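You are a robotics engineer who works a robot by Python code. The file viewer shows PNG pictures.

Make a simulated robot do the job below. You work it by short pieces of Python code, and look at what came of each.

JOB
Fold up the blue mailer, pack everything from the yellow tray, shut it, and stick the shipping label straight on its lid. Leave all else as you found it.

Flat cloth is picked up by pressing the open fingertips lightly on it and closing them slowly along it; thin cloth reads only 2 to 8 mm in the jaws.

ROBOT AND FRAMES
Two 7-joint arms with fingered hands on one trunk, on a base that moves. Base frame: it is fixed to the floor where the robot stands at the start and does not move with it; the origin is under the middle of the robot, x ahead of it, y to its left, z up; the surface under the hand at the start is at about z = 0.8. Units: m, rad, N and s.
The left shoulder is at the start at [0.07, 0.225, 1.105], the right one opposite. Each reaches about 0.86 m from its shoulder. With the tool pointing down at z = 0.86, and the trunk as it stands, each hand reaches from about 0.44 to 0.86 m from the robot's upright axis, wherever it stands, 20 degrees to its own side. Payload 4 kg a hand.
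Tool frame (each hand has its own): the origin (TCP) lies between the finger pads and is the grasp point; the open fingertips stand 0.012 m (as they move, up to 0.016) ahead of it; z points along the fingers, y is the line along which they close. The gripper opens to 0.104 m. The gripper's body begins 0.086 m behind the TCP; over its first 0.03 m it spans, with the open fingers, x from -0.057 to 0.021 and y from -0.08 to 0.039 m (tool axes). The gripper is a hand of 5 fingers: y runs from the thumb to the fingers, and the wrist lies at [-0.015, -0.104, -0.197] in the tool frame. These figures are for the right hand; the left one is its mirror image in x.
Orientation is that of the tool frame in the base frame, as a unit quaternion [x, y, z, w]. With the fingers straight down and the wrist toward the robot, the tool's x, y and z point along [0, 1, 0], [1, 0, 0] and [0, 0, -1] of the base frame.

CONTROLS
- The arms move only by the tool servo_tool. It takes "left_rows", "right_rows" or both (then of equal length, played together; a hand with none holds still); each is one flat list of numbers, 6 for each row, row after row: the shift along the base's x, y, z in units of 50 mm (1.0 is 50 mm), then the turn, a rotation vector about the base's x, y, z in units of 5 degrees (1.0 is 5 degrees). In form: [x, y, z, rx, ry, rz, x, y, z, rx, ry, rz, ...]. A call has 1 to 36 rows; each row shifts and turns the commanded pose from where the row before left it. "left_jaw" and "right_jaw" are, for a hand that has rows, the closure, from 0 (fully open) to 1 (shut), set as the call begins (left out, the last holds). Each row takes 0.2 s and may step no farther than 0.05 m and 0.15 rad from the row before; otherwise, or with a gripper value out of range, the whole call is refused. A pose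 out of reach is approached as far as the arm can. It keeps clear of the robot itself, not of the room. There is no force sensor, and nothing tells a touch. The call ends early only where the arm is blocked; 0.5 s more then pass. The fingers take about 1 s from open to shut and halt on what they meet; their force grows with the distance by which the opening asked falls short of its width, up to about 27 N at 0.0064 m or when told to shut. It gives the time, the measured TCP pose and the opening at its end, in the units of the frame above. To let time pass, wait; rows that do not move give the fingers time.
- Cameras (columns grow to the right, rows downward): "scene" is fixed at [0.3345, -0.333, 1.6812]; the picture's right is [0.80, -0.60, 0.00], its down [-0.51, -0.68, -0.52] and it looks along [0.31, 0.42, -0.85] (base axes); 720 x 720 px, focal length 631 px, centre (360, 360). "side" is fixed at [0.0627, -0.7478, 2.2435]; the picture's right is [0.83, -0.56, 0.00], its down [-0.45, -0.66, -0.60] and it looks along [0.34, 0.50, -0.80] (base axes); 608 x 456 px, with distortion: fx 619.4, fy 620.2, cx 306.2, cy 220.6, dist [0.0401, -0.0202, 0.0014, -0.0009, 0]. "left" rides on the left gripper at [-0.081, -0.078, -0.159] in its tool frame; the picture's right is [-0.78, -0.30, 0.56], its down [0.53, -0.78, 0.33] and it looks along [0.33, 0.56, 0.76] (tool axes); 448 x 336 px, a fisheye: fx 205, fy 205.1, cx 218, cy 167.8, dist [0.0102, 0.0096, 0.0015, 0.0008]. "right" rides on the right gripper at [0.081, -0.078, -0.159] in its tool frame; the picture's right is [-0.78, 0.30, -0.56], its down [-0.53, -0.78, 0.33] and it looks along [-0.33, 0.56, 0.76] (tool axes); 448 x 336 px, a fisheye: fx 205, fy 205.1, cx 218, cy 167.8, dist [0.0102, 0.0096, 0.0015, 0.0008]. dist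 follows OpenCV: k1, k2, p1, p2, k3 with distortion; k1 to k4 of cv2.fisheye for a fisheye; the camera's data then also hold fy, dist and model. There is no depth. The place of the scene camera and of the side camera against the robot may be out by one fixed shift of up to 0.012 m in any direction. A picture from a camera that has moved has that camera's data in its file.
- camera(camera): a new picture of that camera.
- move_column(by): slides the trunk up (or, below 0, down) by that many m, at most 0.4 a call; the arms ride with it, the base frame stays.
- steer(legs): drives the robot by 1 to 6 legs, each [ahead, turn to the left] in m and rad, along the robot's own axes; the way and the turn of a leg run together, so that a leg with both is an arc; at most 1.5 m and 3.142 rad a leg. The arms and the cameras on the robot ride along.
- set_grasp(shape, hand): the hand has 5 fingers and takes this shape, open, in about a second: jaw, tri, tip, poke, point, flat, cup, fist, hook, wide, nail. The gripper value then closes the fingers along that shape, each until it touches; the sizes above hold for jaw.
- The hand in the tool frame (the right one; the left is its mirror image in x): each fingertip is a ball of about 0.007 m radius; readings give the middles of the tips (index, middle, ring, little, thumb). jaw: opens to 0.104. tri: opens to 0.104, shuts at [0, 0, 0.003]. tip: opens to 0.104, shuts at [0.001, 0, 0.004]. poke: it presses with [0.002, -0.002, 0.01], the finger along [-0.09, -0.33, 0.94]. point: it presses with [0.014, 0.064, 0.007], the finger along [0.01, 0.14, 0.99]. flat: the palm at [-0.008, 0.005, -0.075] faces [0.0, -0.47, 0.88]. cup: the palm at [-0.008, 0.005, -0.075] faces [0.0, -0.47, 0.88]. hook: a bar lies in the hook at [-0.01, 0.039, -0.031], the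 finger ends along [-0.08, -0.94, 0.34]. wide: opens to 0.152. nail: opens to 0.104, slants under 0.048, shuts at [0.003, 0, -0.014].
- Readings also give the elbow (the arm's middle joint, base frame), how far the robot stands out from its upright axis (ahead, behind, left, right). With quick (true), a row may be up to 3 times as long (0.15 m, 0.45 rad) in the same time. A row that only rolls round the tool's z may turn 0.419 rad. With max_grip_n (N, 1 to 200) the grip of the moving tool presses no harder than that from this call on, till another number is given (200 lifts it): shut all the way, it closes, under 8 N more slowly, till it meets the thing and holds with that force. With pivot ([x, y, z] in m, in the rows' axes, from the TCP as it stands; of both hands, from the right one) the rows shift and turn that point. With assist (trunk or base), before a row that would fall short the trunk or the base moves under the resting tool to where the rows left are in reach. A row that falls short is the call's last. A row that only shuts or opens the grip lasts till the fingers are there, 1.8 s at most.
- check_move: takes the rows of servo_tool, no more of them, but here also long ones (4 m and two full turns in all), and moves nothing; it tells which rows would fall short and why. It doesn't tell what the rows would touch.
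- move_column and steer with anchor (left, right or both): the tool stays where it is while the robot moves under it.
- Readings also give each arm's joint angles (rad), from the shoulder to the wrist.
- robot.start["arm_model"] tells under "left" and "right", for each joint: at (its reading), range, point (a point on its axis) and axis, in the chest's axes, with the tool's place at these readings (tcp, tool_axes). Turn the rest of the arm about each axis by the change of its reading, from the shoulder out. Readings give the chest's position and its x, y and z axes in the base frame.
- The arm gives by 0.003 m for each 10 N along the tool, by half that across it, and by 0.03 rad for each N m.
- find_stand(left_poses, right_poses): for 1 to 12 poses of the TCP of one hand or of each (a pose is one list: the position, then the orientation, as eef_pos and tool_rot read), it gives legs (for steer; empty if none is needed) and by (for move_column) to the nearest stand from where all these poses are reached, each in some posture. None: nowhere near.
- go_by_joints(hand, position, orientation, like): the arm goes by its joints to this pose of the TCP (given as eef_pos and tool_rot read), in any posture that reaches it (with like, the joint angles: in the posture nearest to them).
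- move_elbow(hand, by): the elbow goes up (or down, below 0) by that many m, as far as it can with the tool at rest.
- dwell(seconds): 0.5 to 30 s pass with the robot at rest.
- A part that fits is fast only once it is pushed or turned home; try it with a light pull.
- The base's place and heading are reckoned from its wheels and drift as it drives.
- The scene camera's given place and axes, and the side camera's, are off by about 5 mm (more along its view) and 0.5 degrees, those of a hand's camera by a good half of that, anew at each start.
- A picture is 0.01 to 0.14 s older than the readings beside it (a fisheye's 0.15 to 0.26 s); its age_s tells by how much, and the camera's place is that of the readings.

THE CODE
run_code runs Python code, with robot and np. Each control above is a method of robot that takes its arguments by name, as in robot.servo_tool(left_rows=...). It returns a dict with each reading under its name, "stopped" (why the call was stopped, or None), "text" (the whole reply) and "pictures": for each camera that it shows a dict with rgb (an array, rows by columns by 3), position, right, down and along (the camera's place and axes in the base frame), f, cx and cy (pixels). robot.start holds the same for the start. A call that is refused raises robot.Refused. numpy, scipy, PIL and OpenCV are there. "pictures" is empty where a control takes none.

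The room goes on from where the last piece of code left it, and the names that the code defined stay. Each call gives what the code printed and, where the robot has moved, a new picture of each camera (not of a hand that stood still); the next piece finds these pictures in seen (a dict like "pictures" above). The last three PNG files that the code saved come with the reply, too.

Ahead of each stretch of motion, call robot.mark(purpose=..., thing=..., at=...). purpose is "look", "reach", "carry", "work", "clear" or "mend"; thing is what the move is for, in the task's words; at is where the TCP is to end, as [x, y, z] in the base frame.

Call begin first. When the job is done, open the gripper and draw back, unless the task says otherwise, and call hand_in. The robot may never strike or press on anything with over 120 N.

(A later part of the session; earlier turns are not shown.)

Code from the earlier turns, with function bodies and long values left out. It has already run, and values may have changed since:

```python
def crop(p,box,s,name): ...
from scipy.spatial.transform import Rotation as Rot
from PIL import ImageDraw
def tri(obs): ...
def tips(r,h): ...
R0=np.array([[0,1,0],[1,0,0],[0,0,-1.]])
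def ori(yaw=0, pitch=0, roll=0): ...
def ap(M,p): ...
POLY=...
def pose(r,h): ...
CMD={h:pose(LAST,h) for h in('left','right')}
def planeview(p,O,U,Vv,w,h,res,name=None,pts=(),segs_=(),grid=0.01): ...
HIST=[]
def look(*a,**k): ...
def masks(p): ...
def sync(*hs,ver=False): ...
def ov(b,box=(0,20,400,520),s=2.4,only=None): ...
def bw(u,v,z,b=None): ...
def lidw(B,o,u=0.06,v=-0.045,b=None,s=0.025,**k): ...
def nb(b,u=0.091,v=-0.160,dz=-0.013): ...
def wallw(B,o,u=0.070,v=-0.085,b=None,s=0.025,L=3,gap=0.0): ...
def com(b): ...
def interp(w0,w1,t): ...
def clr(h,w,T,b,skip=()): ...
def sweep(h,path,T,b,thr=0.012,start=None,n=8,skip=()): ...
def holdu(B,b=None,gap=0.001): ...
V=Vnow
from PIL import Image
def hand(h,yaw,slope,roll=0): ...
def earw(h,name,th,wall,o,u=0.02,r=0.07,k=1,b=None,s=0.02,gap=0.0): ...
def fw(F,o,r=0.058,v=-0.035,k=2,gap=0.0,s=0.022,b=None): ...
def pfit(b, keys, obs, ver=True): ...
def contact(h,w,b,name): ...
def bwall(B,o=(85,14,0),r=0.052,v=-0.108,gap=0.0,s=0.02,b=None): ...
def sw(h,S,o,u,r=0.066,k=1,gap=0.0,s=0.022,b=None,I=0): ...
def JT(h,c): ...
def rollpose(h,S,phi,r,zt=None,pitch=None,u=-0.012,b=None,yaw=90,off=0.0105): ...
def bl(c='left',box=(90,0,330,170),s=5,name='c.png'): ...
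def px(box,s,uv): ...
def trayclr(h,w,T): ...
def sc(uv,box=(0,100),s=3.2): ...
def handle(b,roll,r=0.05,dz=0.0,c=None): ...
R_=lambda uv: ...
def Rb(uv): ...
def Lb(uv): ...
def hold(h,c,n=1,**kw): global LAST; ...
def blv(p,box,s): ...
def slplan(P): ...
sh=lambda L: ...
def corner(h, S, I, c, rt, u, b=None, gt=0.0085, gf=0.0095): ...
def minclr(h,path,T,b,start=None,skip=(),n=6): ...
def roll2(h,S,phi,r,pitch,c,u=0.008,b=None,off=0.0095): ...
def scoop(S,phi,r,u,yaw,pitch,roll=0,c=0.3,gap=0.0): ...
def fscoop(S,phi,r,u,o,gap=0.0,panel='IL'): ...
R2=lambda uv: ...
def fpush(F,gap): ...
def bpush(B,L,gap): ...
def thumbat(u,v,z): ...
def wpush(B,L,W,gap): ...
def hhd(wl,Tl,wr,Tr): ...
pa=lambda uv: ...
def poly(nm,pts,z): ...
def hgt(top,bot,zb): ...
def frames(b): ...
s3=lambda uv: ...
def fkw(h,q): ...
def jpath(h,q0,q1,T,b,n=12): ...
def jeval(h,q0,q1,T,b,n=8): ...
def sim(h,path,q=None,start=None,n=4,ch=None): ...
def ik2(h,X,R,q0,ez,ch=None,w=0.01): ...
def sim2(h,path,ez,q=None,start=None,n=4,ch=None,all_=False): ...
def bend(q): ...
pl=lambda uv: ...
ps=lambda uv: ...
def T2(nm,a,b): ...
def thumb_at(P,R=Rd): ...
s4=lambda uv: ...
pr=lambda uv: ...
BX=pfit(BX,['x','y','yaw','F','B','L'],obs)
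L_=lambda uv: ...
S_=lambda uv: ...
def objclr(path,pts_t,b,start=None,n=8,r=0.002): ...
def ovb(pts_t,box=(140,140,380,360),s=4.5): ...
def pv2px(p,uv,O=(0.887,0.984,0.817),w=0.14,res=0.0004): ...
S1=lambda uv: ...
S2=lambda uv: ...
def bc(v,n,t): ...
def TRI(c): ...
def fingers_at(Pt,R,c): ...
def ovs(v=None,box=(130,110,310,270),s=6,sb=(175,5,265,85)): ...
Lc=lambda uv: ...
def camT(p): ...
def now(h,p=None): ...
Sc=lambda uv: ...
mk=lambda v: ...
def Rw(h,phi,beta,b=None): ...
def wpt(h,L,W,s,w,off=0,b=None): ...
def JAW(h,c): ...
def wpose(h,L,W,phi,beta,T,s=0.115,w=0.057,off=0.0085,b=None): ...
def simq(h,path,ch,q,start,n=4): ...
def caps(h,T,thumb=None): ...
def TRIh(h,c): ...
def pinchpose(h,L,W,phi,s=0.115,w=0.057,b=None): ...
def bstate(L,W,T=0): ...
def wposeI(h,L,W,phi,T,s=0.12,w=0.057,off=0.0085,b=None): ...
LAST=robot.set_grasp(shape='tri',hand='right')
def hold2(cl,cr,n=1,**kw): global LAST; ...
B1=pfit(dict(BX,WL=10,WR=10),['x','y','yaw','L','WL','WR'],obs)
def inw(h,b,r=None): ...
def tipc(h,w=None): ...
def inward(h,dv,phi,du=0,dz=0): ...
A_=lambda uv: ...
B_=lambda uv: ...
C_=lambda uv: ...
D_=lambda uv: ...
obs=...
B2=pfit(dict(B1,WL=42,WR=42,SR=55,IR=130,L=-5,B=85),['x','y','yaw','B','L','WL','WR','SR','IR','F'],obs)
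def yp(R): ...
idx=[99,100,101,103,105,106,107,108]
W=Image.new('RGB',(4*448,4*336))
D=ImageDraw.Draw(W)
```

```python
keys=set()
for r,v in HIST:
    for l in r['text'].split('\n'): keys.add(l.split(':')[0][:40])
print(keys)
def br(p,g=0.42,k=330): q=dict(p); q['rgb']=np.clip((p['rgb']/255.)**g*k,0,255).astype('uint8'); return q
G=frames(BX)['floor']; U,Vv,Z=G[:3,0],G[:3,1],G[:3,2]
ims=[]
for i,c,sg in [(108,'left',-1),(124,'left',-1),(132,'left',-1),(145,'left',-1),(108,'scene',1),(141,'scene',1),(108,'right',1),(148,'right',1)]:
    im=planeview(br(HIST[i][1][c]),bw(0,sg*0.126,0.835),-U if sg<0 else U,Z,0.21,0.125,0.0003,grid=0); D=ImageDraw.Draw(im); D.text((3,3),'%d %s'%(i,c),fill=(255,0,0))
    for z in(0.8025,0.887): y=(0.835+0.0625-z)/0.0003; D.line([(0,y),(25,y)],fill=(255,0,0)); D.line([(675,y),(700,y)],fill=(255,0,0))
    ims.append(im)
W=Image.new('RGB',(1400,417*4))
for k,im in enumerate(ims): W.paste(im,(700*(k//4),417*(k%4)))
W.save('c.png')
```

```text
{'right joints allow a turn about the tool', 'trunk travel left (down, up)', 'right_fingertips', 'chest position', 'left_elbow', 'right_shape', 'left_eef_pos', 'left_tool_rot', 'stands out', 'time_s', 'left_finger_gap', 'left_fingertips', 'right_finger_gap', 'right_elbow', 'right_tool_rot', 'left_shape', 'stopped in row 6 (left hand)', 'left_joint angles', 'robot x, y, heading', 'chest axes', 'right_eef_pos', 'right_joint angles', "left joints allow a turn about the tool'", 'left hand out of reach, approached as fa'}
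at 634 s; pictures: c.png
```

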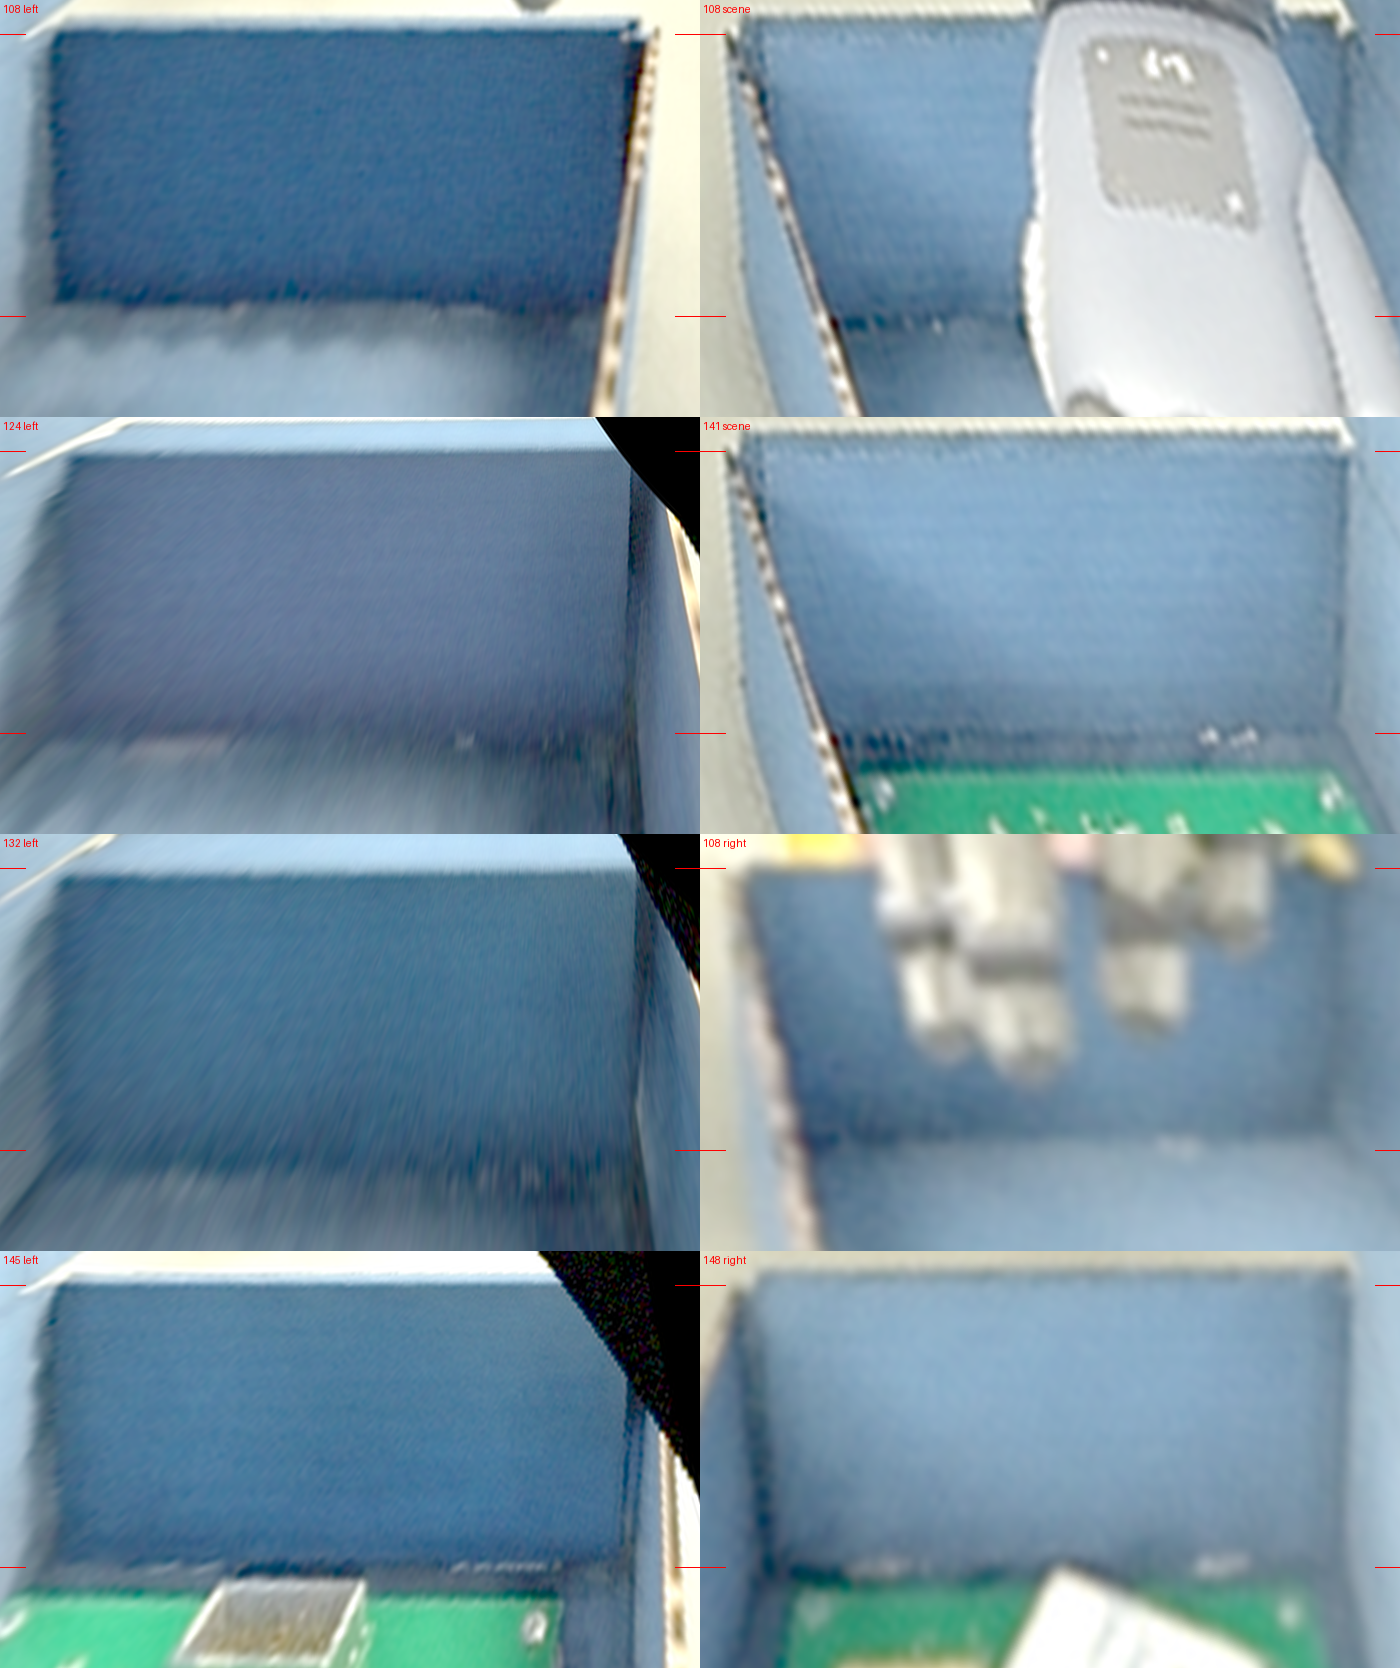

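```python
before={h:now(h)[0] for h in('left','right')}
robot.mark(purpose='mend',thing="the mailer's right side wall, which sprang out of its slots",at=[0.62,0.12,0.93])
hold2(0.6,0.6,1)
for h in before: print(h,np.round((now(h)[0]-before[h])*1e3,1),np.round((now(h)[0]-CMD[h][0])*1e3,1))
B3=dict(B2,WL=24,WR=24,L=-2); look(B3); ov(B3,(120,20,420,360),3.2)
```

```text
t 635.4 None [(0.0417, [[-0.0081, 0.0262, 0.0042], [0.009, 0.0282, 0.0039], [-0.0003, -0.0293, 0.0026]]), (0.0426, [[0.0086, 0.0267, 0.004], [-0.0088, 0.0291, 0.004], [-0.0001, -0.0288, 0.003]])]
left [ 0.1 -3.7 -2.2] [-0.4  1.  -0.4]
right [-1.8  3.   0.6] [-0.6 -2.4  2.3]
at 635 s; pictures: scene, right, left, side, c.png, a.png, b.png
```

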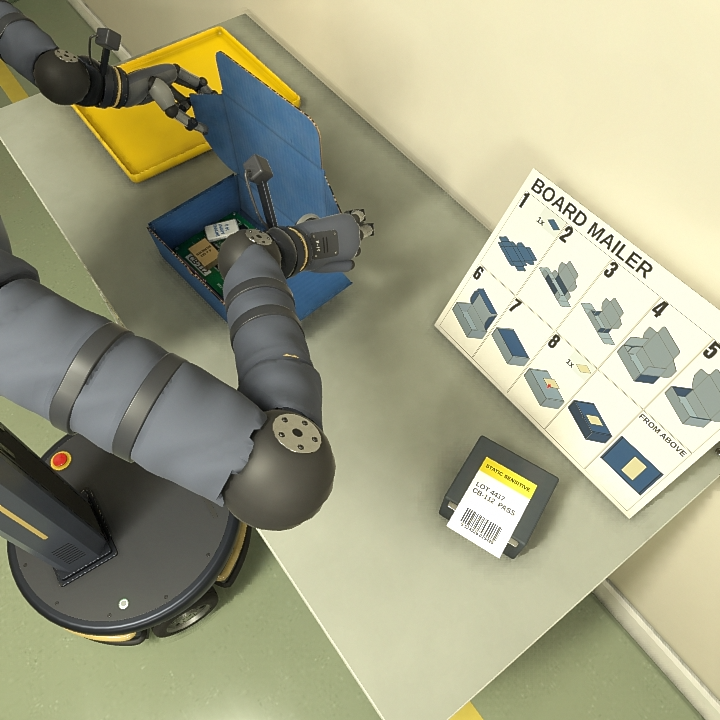

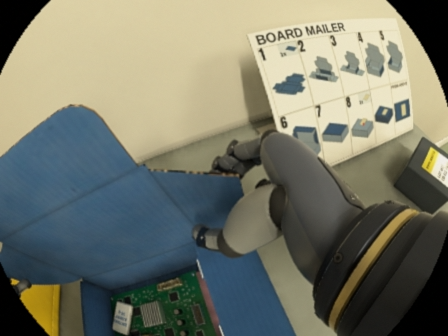

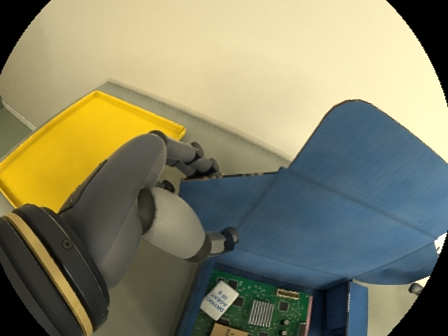

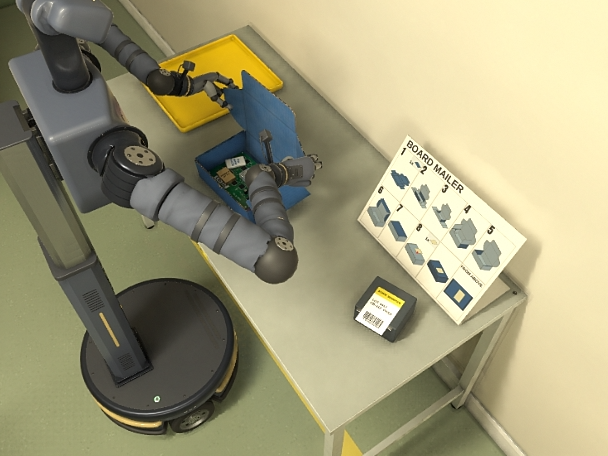

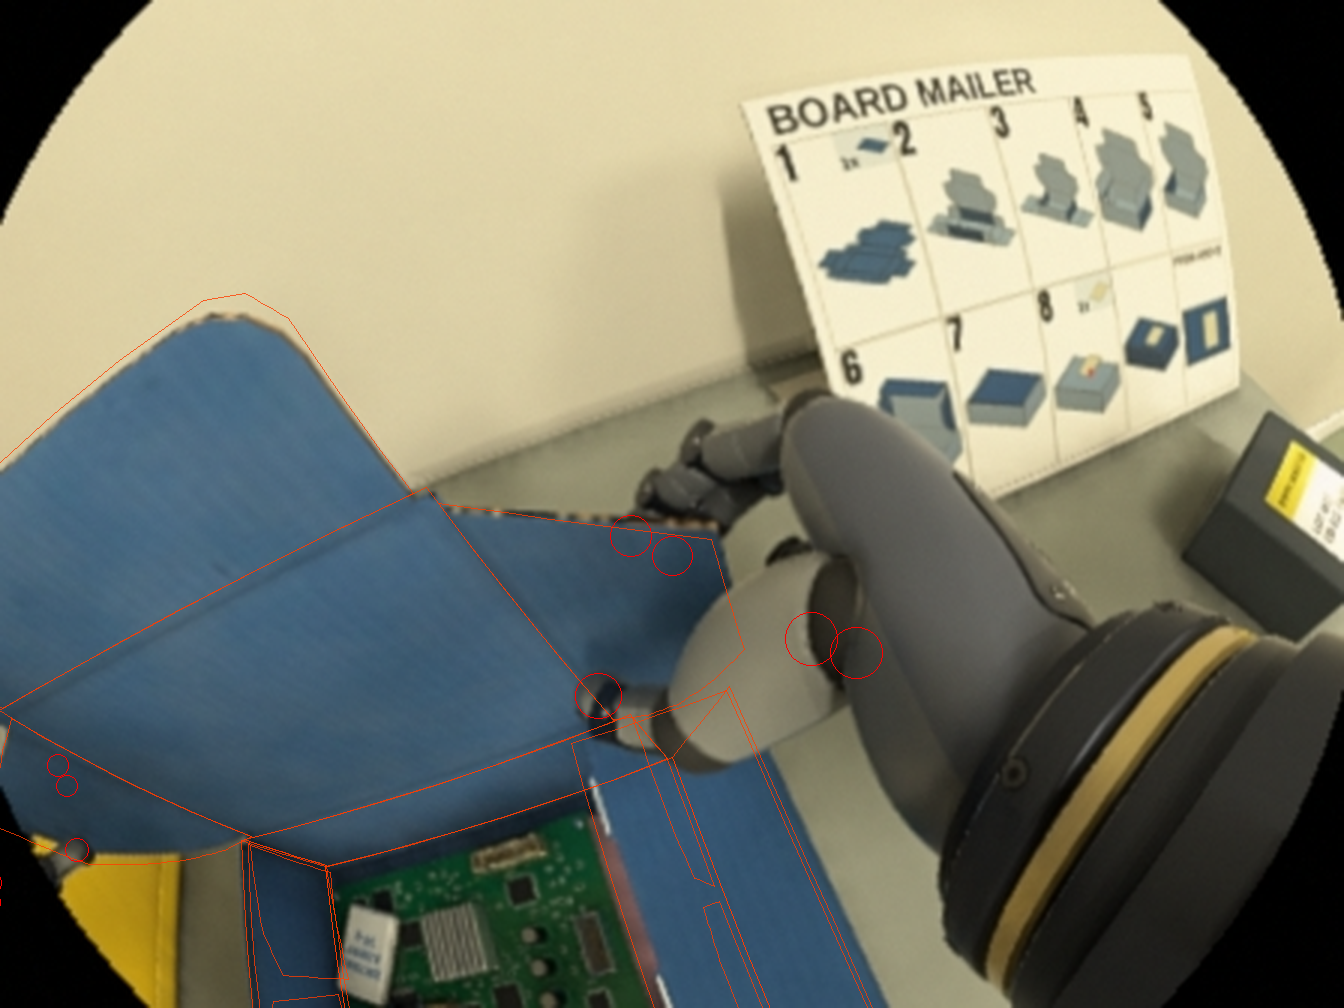

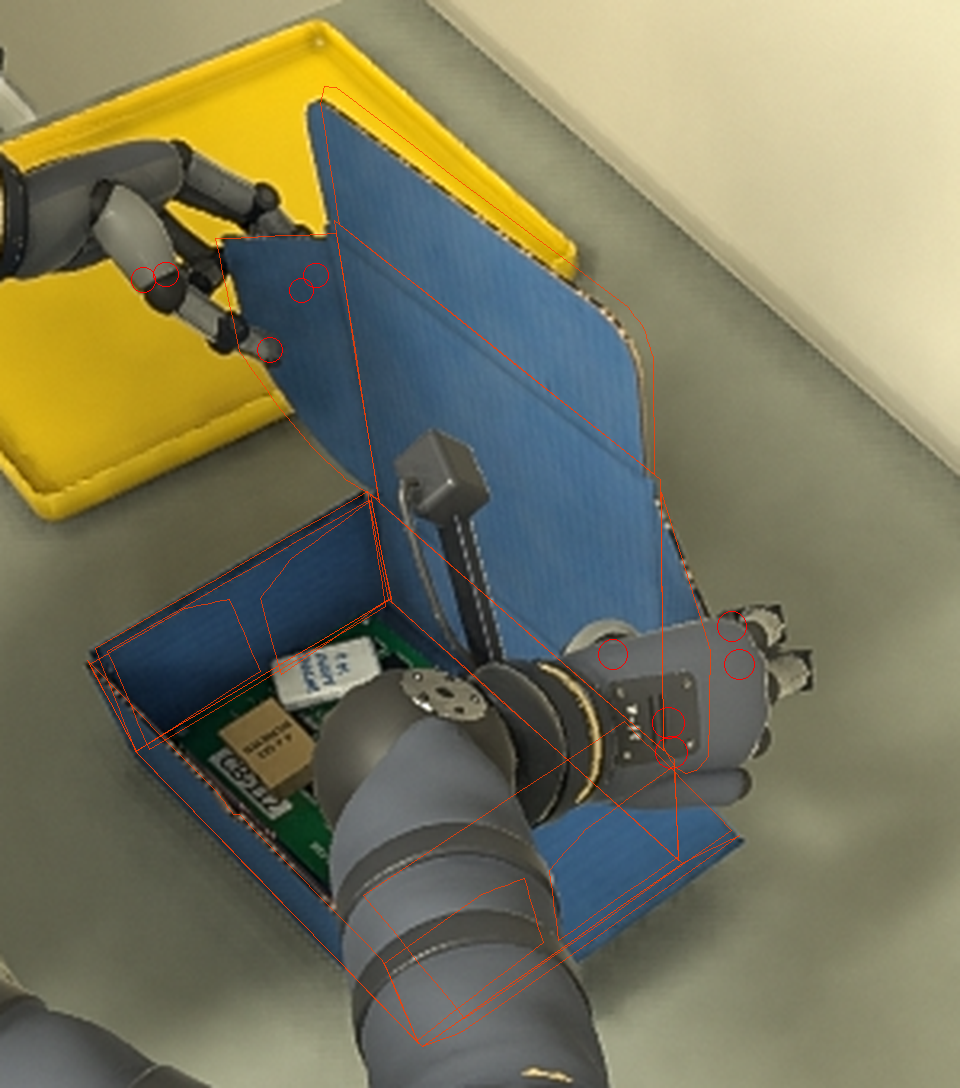

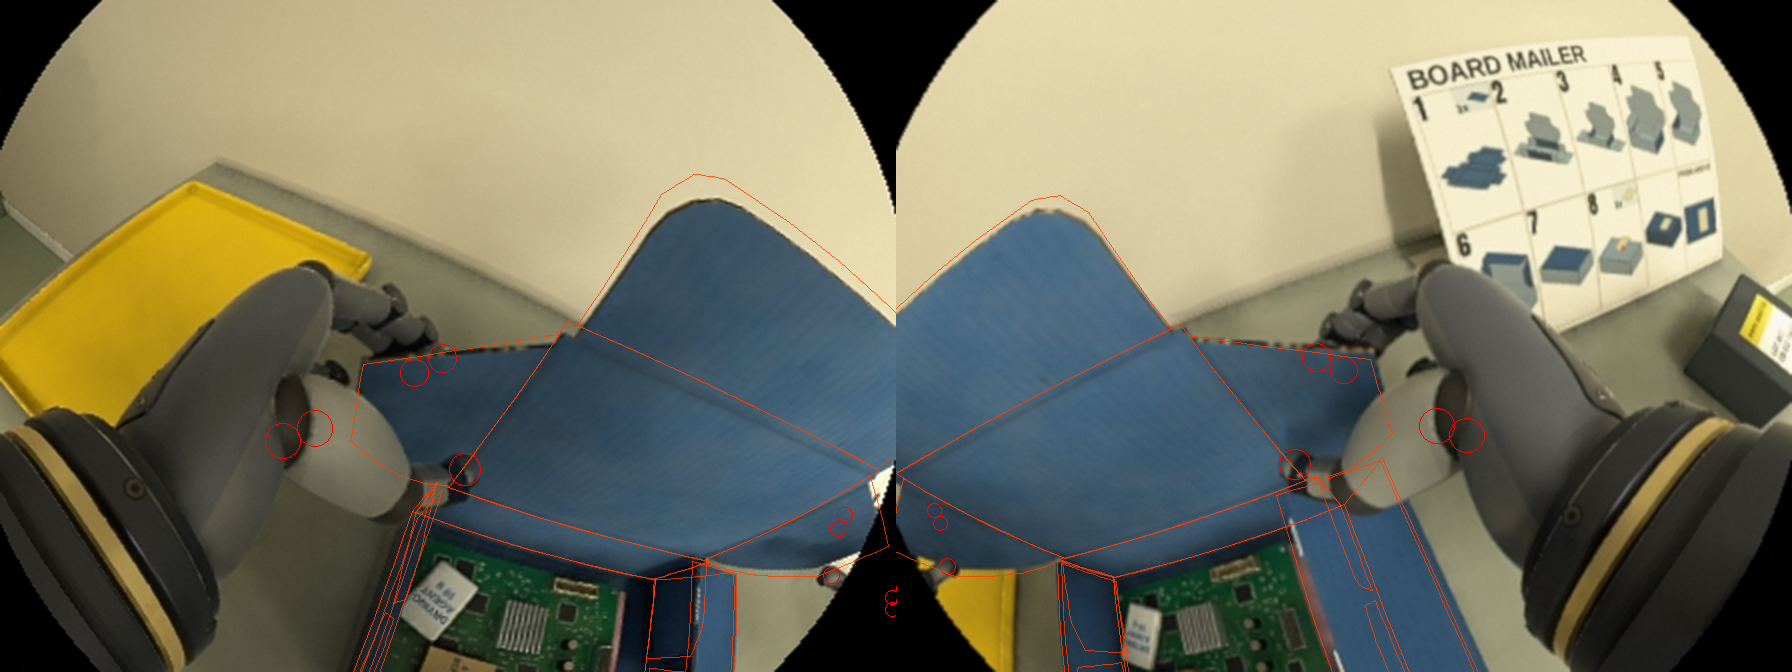

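```python
import inspect
print(POLY)
B3=dict(B3,L=0,WL=21,WR=19,SR=54)
look(B3); ov(B3,(120,20,420,360),3.2)
```

```text
{'floor': [(-0.0896, -0.1345), (0.0896, -0.1345), (0.0896, 0.1345), (-0.0896, 0.1345)], 'F': [(0, -0.1315), (-0.082, -0.1315), (-0.082, -0.01), (-0.072, 0), (-0.082, 0.01), (-0.082, 0.1315), (0, 0.1315)], 'B': [(0, -0.1315), (0.0833, -0.1315), (0.0833, 0.1315), (0, 0.1315)], 'L': [(0, -0.123), (0.1764, -0.123), (0.1764, 0.123), (0, 0.123)], 'T': [(0, -0.1187), (0.062, -0.1187), (0.073, -0.113), (0.077, -0.103), (0.077, 0.103), (0.073, 0.113), (0.062, 0.1187), (0, 0.1187)], 'WR': [(0.002, 0), (0.009, -0.02), (0.024, -0.039), (0.046, -0.057), (0.075, -0.075), (0.143, -0.075), (0.169, 0)], 'EFR': [(-0.003, 0), (-0.003, -0.085), (-0.064, -0.085), (-0.076, -0.06), (-0.079, 0)], 'EBR': [(0.003, 0), (0.003, -0.085), (0.064, -0.085), (0.076, -0.06), (0.079, 0)], 'SR': [(-0.0896, 0), (-0.0896, -0.0845), (0.0896, -0.0845), (0.0896, 0)], 'IR': [(-0.086, 0), (-0.0835, -0.082), (0.0835, -0.082), (0.086, 0)], 'WL': [(0.002, 0), (0.009, 0.02), (0.024, 0.039), (0.046, 0.057), (0.075, 0.075), (0.143, 0.075), (0.169, 0)], 'EFL': [(-0.003, 0), (-0.003, 0.085), (-0.064, 0.085), (-0.076, 0.06), (-0.079, 0)], 'EBL': [(0.003, 0), (0.003, 0.085), (0.064, 0.085), (0.076, 0.06), (0.079, 0)], 'SL': [(-0.0896, 0), (-0.0896, 0.0845), (0.0896, 0.0845), (0.0896, 0)], 'IL': [(-0.086, 0), (-0.0835, 0.082), (0.0835, 0.082), (0.086, 0)]}
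at 635 s; pictures: c.png, a.png, b.png
```

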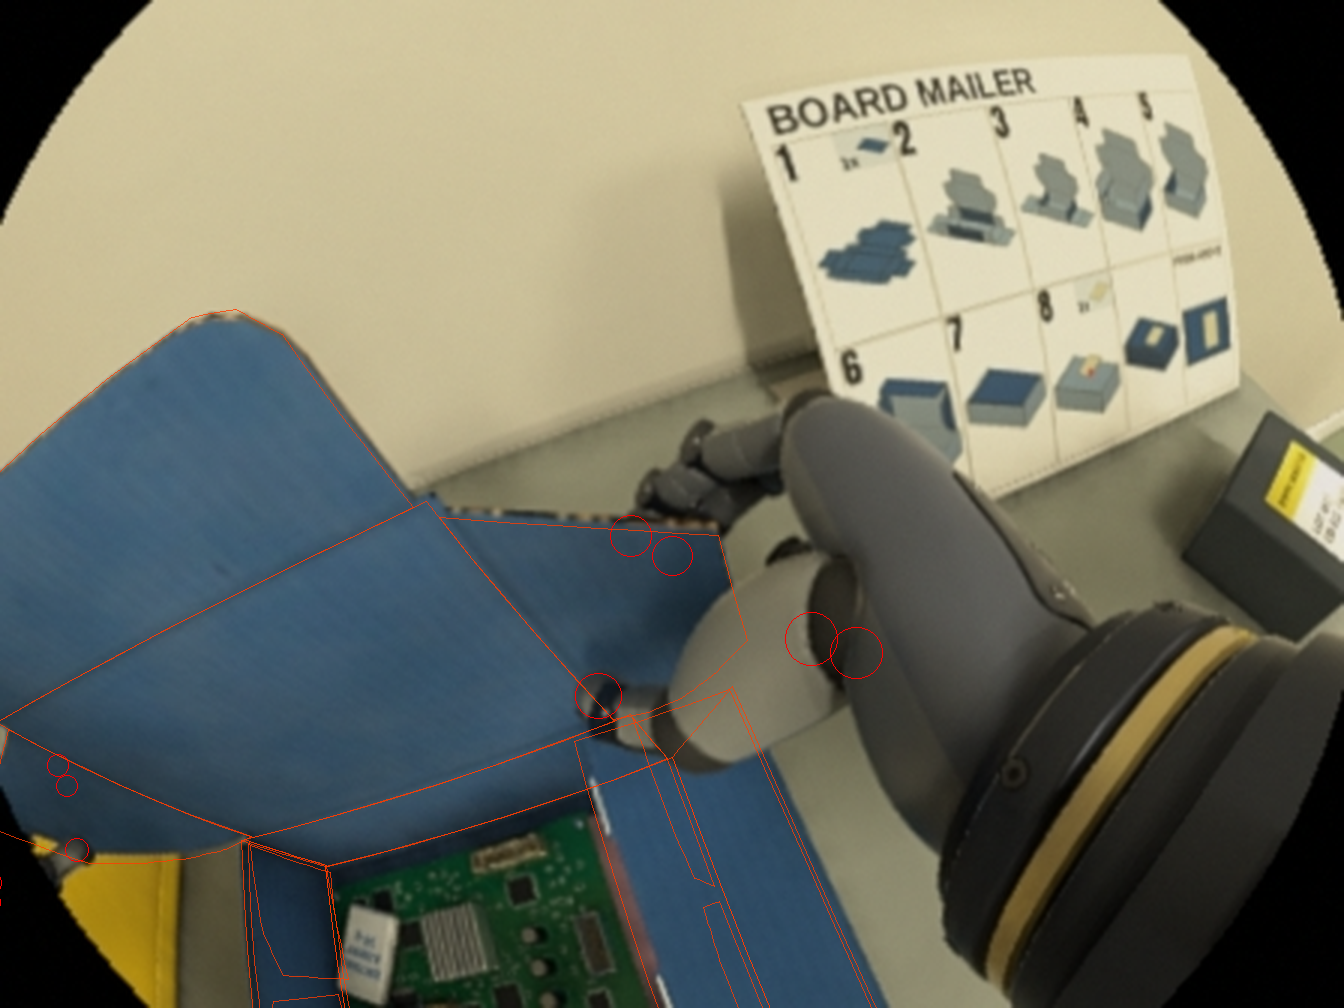

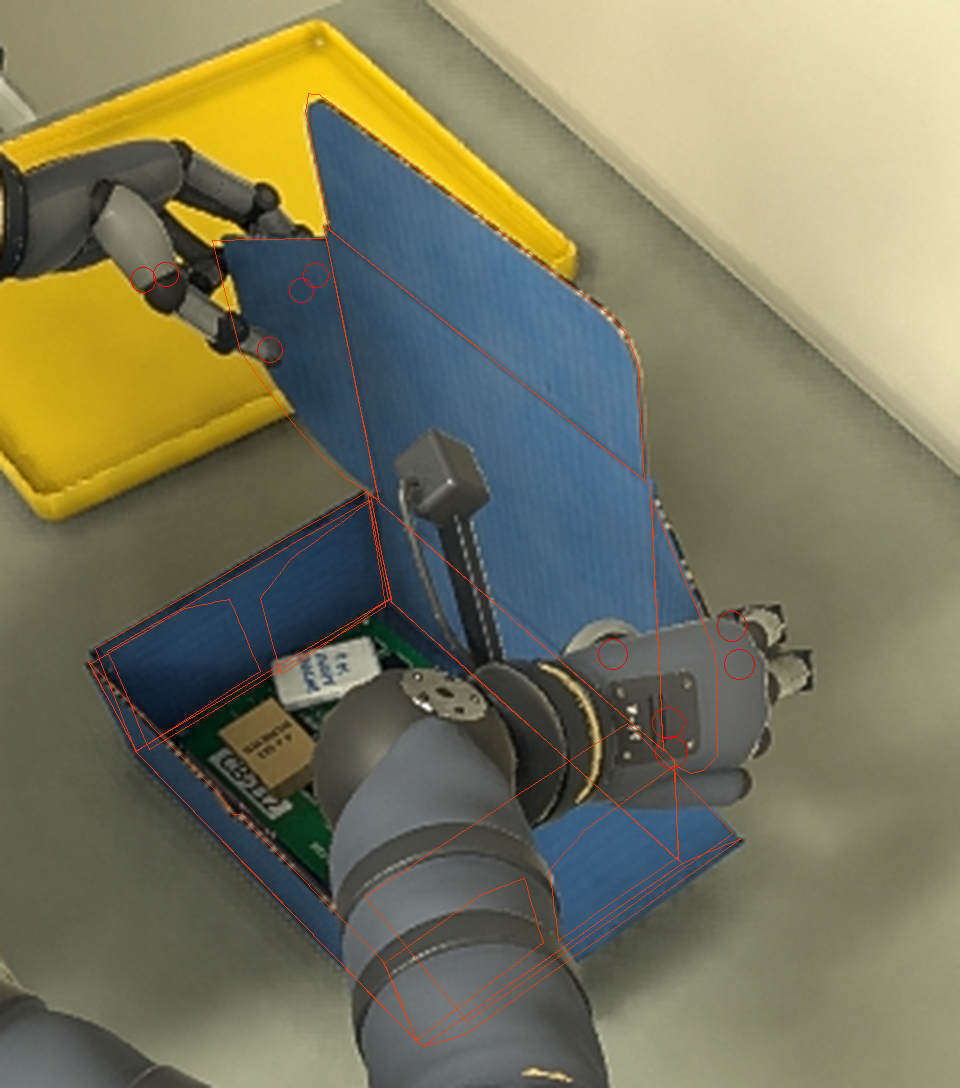

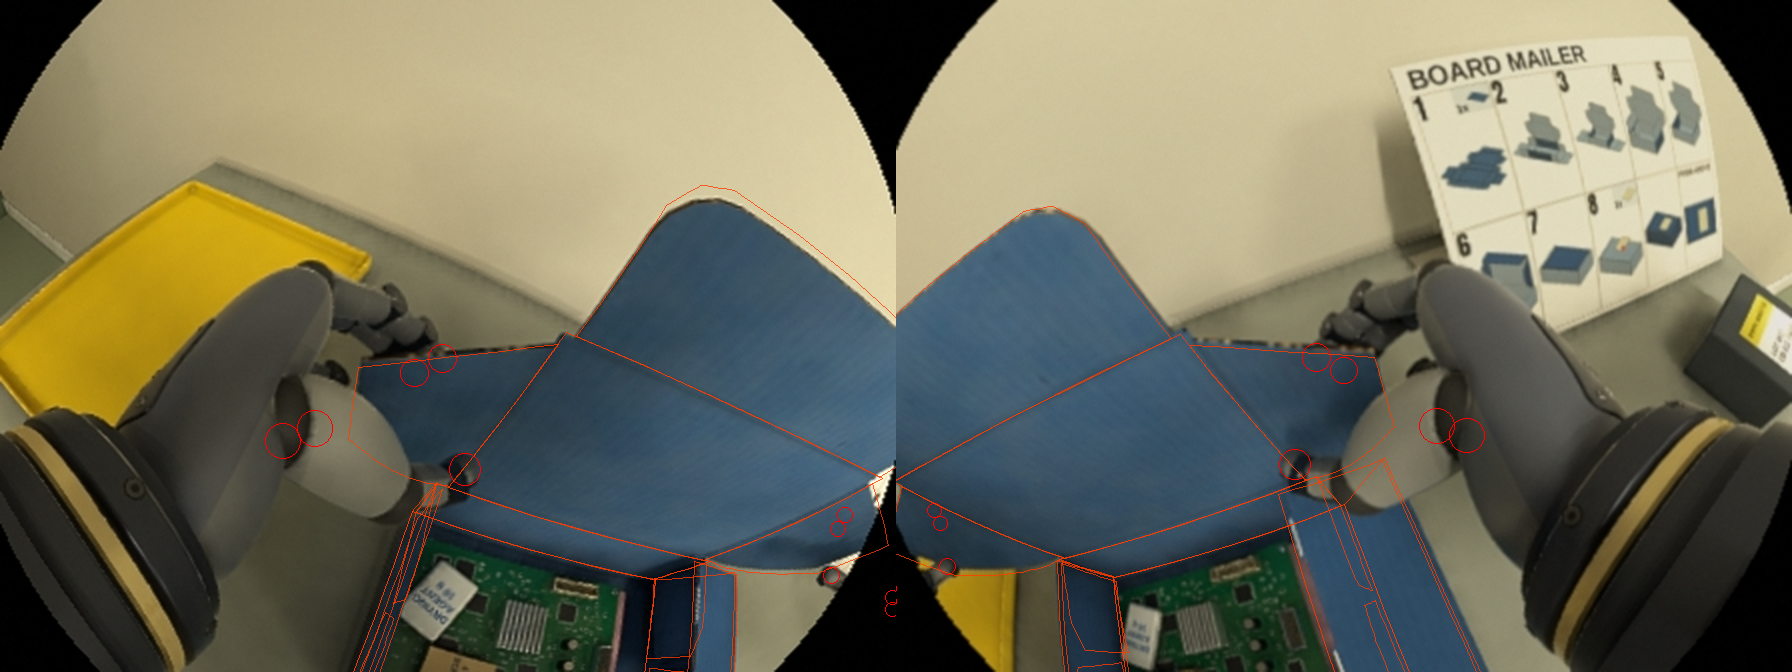

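```python
print(TRI(0),TRI(0.6),TRI(1))
print([ (i,[l for l in h[0]['text'].split('\n') if 'lick' in l]) for i,h in enumerate(HIST) if 'lick' in h[0]['text']])
print(LAST['text'])
from PIL import Image
a=Image.fromarray(V['left']['rgb']).crop((170,250,390,336)).resize((1760,688),Image.BICUBIC)
b=Image.fromarray(V['right']['rgb']).crop((70,250,290,336)).resize((1760,688),Image.BICUBIC)
im=Image.new('RGB',(1760,1376)); im.paste(a,(0,0)); im.paste(b,(0,688)); im.save('a.png')
```

```text
[[-0.0084  0.0582  0.003 ]
 [ 0.0092  0.0586  0.0042]
 [ 0.0256 -0.0068 -0.0514]
 [ 0.0374 -0.009  -0.0573]
 [ 0.0001 -0.06    0.0006]] [[-0.0088  0.0275  0.0036]
 [ 0.0085  0.0276  0.0043]
 [ 0.0251 -0.0073 -0.0584]
 [ 0.0367 -0.0086 -0.0637]
 [ 0.     -0.0282  0.0023]] [[-0.009   0.007   0.004 ]
 [ 0.008   0.007   0.0043]
 [ 0.0247 -0.0076 -0.063 ]
 [ 0.0363 -0.0083 -0.068 ]
 [ 0.     -0.007   0.0035]]
[]
time_s: 635.4
left_eef_pos: [0.6489, 0.5467, 1.001]
left_tool_rot: [0.375, 0.825, -0.175, 0.384]
left_finger_gap: 0.0417
left_shape: tri
left_fingertips: [[-0.0081, 0.0262, 0.0042], [0.009, 0.0282, 0.0039], [0.025, -0.0069, -0.0553], [0.0367, -0.0083, -0.0623], [-0.0003, -0.0293, 0.0026]]
left_joint angles: [0.801, 1.154, -1.518, 2.325, -0.195, -1.15, 2.716]
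left_elbow: [0.367, 0.8787, 1.2039]
right_eef_pos: [0.6772, 0.2318, 1.0016]
right_tool_rot: [0.786, 0.452, 0.363, -0.217]
right_finger_gap: 0.0426
right_shape: tri
right_fingertips: [[0.0086, 0.0267, 0.004], [-0.0088, 0.0291, 0.004], [-0.0245, -0.0079, -0.0562], [-0.0364, -0.0078, -0.0622], [-0.0001, -0.0288, 0.003]]
right_joint angles: [1.056, 0.979, -1.662, 2.145, -0.04, -0.89, 2.58]
right_elbow: [0.3847, -0.1268, 1.2085]
left joints allow a turn about the tool's z of: [1.396, -1.571]
right joints allow a turn about the tool's z of: [1.92, -0.873]
trunk travel left (down, up): [-0.805, 0.135]
robot x, y, heading: [0.1647, 0.3749, -0.045]
stands out: [0.565, 0.27, 0.582, 0.553]
chest position: [0.1647, 0.3705, 1.3096]
chest axes: [[0.9989, -0.0476, -0.0001], [0.0476, 0.9989, -0.0001], [0.0001, 0.0001, 1.0]]
at 635 s; pictures: a.png
```

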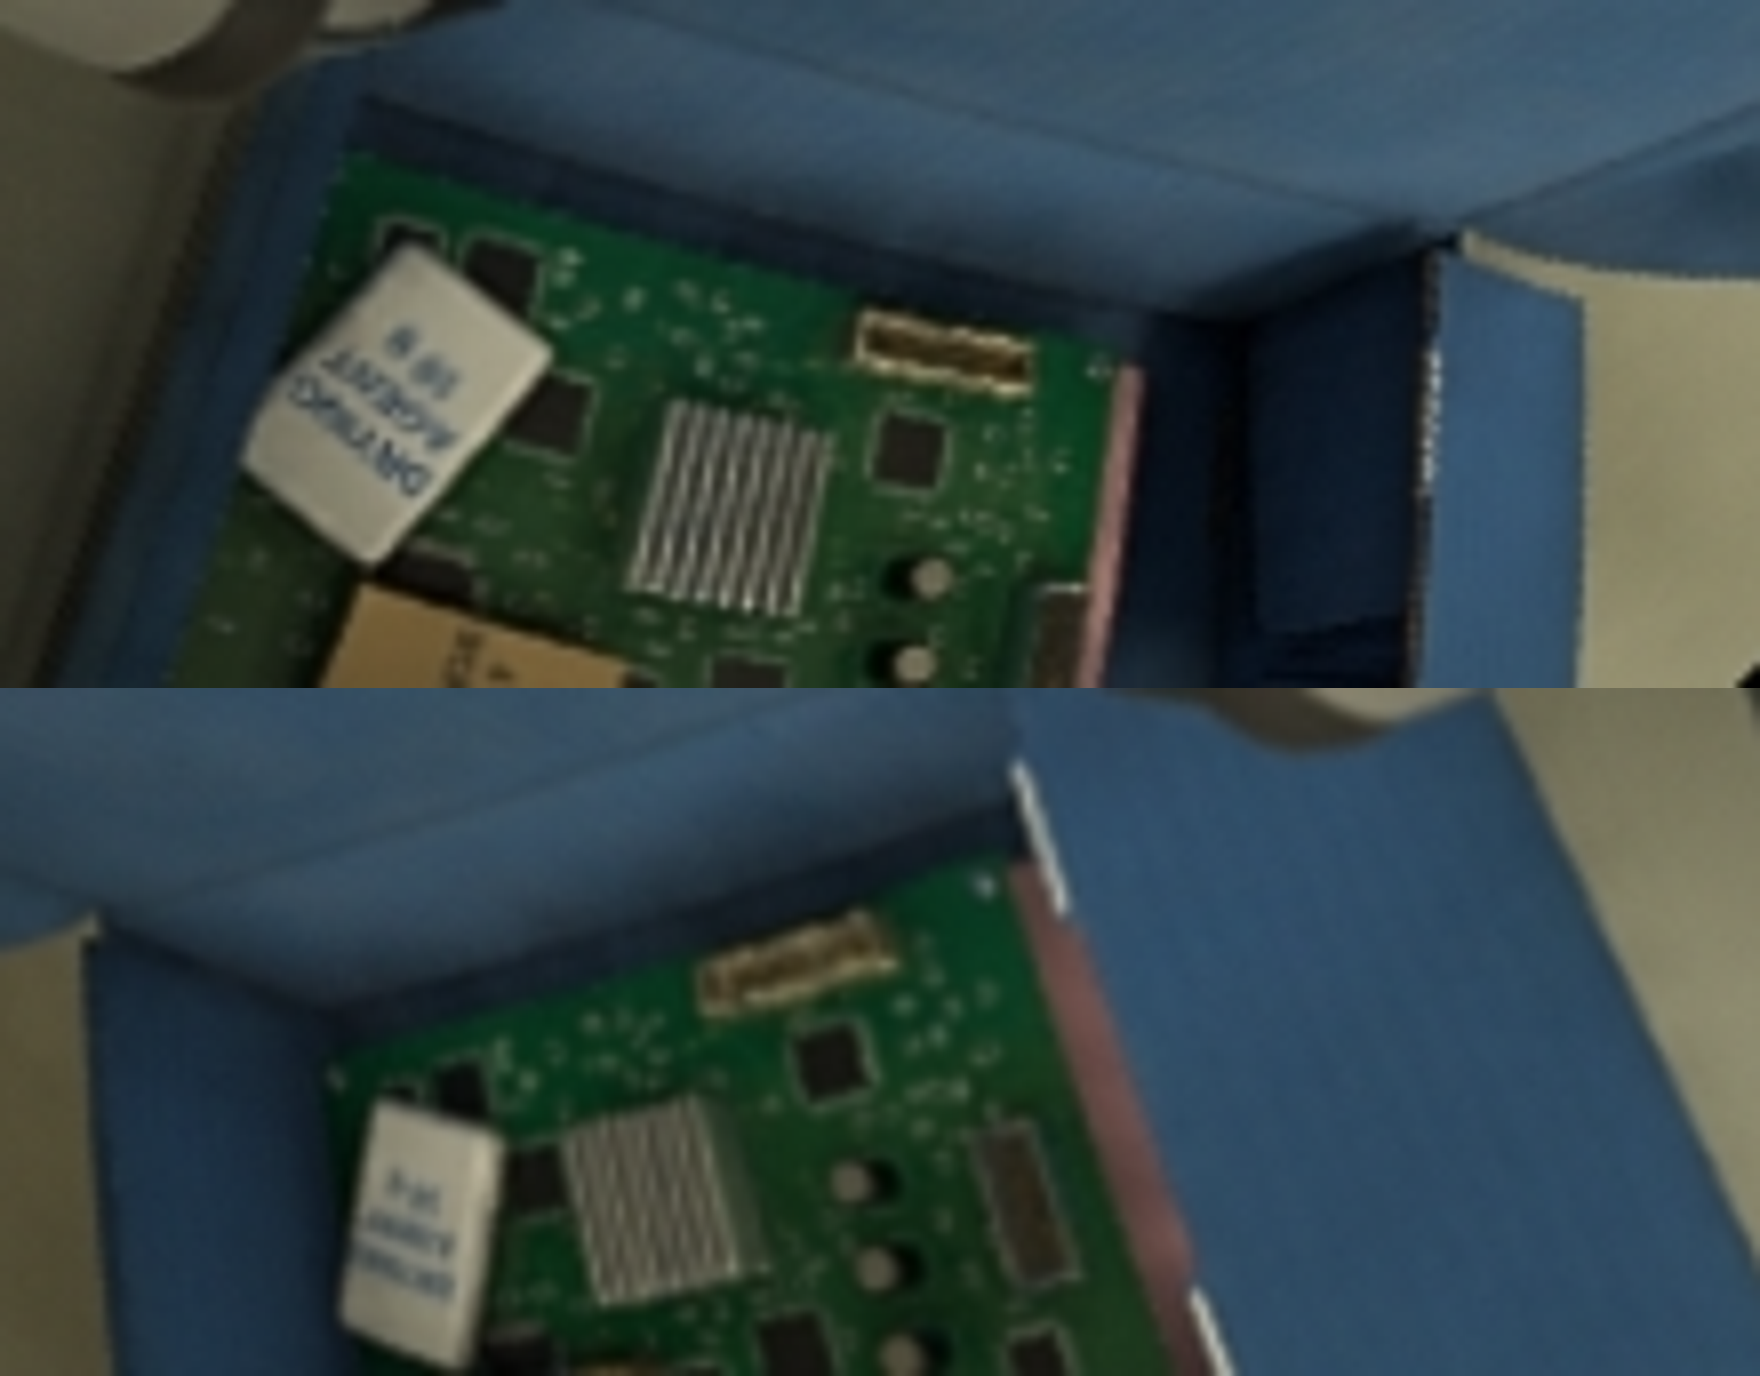

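```python
Mi=np.linalg.inv(frames(B3)['floor'])
def t2(l,r):
    X,e=tri([(V['left'],px((170,250),8,l)),(V['right'],px((70,250),8,(r[0],r[1]-688)))]); q=ap(Mi,X); return np.round([q[0],q[1],X[2]],4),np.round(e,1)
for n,l,r in [('board BR',(1122,340),(1003,848)),('hole BR',(1098,368),(985,884)),('foam BR',(1145,372),(1036,862)),('board BL',(343,148),(315,1062)),('tab a',(1432,350),(1015,763)),('tab b',(1422,492),(1060,912)),
   ('hs BL',(675,402),(562,1128)),('hs BR',(832,432),(698,1095)),('hs FL',(628,588),(603,1304)),('hs FR',(800,612),(740,1280)),('cap',(931,578),(852,1183)),('dess a',(415,240),(375,1100)),('dess b',(552,352),(503,1132)),('dess c',(368,565),(465,1370)),('dess d',(242,462),(338,1322))]:
    print(n,*t2(l,r))
```

```text
board BR [ 0.0717 -0.0772  0.8179] [[-0.   0.1]
 [-0.  -0.1]]
hole BR [ 0.0642 -0.071   0.8183] [[ 0.1 -0.3]
 [ 0.1  0.3]]
foam BR [ 0.065  -0.084   0.8197] [[ 0.1 -0.2]
 [ 0.1  0.2]]
board BL [0.066  0.1187 0.8197] [[ 0.  -0.1]
 [ 0.   0.1]]
tab a [ 0.0611 -0.1057  0.8949] [[ 0.1 -0.5]
 [ 0.2  0.6]]
tab b [ 0.0317 -0.1055  0.8945] [[ 0.3 -1.1]
 [ 0.4  1.3]]
hs BL [0.0328 0.0387 0.831 ] [[ 0.2 -0.5]
 [ 0.1  0.5]]
hs BR [0.0337 0.0024 0.8309] [[ 0.  -0.1]
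 [ 0.   0.1]]
hs FL [-0.0079  0.0381  0.8297] [[ 0.1 -0.2]
 [ 0.   0.2]]
hs FR [-0.0072  0.0017  0.8326] [[-0.2  0.7]
 [-0.2 -0.7]]
cap [ 0.0065 -0.0281  0.8304] [[ 0.  -0.1]
 [ 0.   0.1]]
dess a [0.0519 0.0987 0.8217] [[ 0.1 -0.3]
 [ 0.1  0.3]]
dess b [0.0379 0.0633 0.8189] [[ 0.1 -0.3]
 [ 0.1  0.3]]
dess c [-0.0169  0.0872  0.8184] [[-0.   0.1]
 [-0.  -0.1]]
dess d [-0.0032  0.1182  0.8247] [[ 0.3 -0.7]
 [ 0.1  0.6]]
at 635 s; pictures: none, as the robot has not moved
```

```python
BX=dict(B3); yw=BX['yaw']
XL,RL=CMD['left']; XR,RR=CMD['right']
TL=TRIh('left',0.6); TR=TRIh('right',0.6)
l1=(XL-0.06*RL[:,2],RL); r1=(XR-0.06*RR[:,2],RR)
Rb=ori(yw,12,-24)
for k in (0,1,4): print(k, Rb@TL[k])
def tcp_for(tip,T,R): return np.array(tip)-R@np.array(T)
lb=(tcp_for(bw(0.014,0.1345+0.0015+0.007+0.001,0.826),TL[0],Rb),Rb)
print(lb[0],[np.round(ap(np.linalg.inv(frames(BX)['floor']),lb[0]+Rb@TL[k]),4) for k in (0,1,4)])
l2=(lb[0]+np.array([-0.02,0.03,0.09]),Rb)
l3=(lb[0]+np.array([0,0.012,0.01]),Rb)
PL=[l1,l2,l3,lb]
sweep('left',PL,TL,BX,0.03); sim('left',PL)
def rpose(thv,thz,pitch,c,u=-0.012):
    R=ori(90+yw,pitch); return (tcp_for(bw(u,thv,thz),JAW('right',c)[4],R),R)
c0=0.38
ra=rpose(-0.177,0.845,54,c0); rpre=(ra[0]-0.035*ra[1][:,2],ra[1])
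r2=(rpre[0]+np.array([0,-0.02,0.06]),ori(80+yw,52))
sweep('right',[r1,r2],TR,BX,0.03); sweep('right',[rpre,ra],JAW('right',c0),BX,0.03,start=r2)
rb=rpose(-0.143,0.862,50,c0); rc=rpose(-0.143,0.862,19,c0); rd=rpose(-0.143,0.845,3,c0); re_=rpose(-0.143,0.838,3,0.92)
sim('right',[r1,r2,rpre,ra,rb,rc,rd,re_])
```

```text
0 [ 0.0282 -0.0041  0.0056]
1 [ 0.0269  0.0113 -0.002 ]
4 [-0.0266 -0.0062 -0.0075]
[0.5602 0.5334 0.8204] [array([0.014, 0.144, 0.025]), array([0.0143, 0.1595, 0.0174]), array([-0.0407,  0.1478,  0.012 ])]
l 0 [0.618 0.581 1.04 ] WL:f2 3o@0.1
l 1 [0.54  0.563 0.91 ] WL:f0 -2o@0.1
l 2 [0.56  0.545 0.83 ] floor:tht 25i@1.0 | EFL:tht 22o@1.0 | EBL:f0 23o@1.0 | SL:f0 14o@1.0 | IL:f0 20i@1.0 | table:tht 17@1.0
l 3 [0.56  0.533 0.82 ] floor:tht 10i@1.0 | EFL:tht 10o@1.0 | EBL:f0 11o@1.0 | SL:f0 2o@1.0 | IL:f0 8i@1.0 | table:tht 7@1.0
[0.618 0.581 1.04 ] [ 0.81  1.35 -1.51  2.48 -0.17 -1.1   2.72] 0.0 el [0.33 0.91 1.25]
[0.54  0.563 0.91 ] [ 0.67  1.25 -1.75  2.33 -0.5  -1.    2.27] 0.0 el [0.33 0.9  1.21]
[0.56  0.545 0.83 ] [ 0.6   1.04 -1.75  2.04 -0.59 -0.97  2.38] 0.0 el [0.36 0.86 1.16]
[0.56  0.533 0.82 ] [ 0.59  0.99 -1.75  2.01 -0.6  -0.98  2.38] 0.0 el [0.37 0.85 1.15]
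r 0 [0.653 0.193 1.04 ] WR:f1 2o@0.6
r 1 [0.598 0.181 0.96 ] WR:f0 6i@0.2
r 0 [0.598 0.201 0.9  ] WR:f3 24i@1.0 | SR:tht 13o@1.0 | IR:tht 17i@1.0
r 1 [0.595 0.229 0.879] WR:f3 24i@0.4 | EFR:f0 24i@1.0 | EBR:f2 29o@1.0 | SR:tht 1o@1.0 | IR:f1 13o@1.0
[0.653 0.193 1.04 ] [ 1.1   1.16 -1.65  2.29  0.   -0.87  2.55] 0.0 el [ 0.34 -0.16  1.24]
[0.598 0.181 0.96 ] [ 0.28  0.76 -0.52  1.38 -0.71  1.32  1.35] 0.0 el [ 0.3  -0.08  1.08]
[0.598 0.201 0.9  ] [ 0.44  0.57 -0.64  0.99 -0.79  1.59  1.19] 0.0 el [ 0.35 -0.03  1.06]
[0.595 0.229 0.879] [ 0.43  0.51 -0.66  0.95 -0.82  1.56  1.15] 0.0 el [ 0.36 -0.01  1.05]
[0.591 0.265 0.894] [ 0.4   0.53 -0.69  1.17 -0.87  1.39  1.27] 0.0 el [ 0.35 -0.02  1.05]
[0.589 0.278 0.877] [ 0.52  0.65 -0.91  1.54 -1.38  1.08  1.77] 0.0 el [ 0.36 -0.05  1.08]
[0.589 0.281 0.849] [ 0.61  0.61 -1.05  1.6  -1.71  1.07  2.05] 0.0 el [ 0.39 -0.04  1.09]
[0.592 0.253 0.842] [ 0.6   0.65 -1.03  1.57 -1.66  1.08  1.97] 0.0 el [ 0.38 -0.05  1.09]
at 635 s; pictures: none, as the robot has not moved
```

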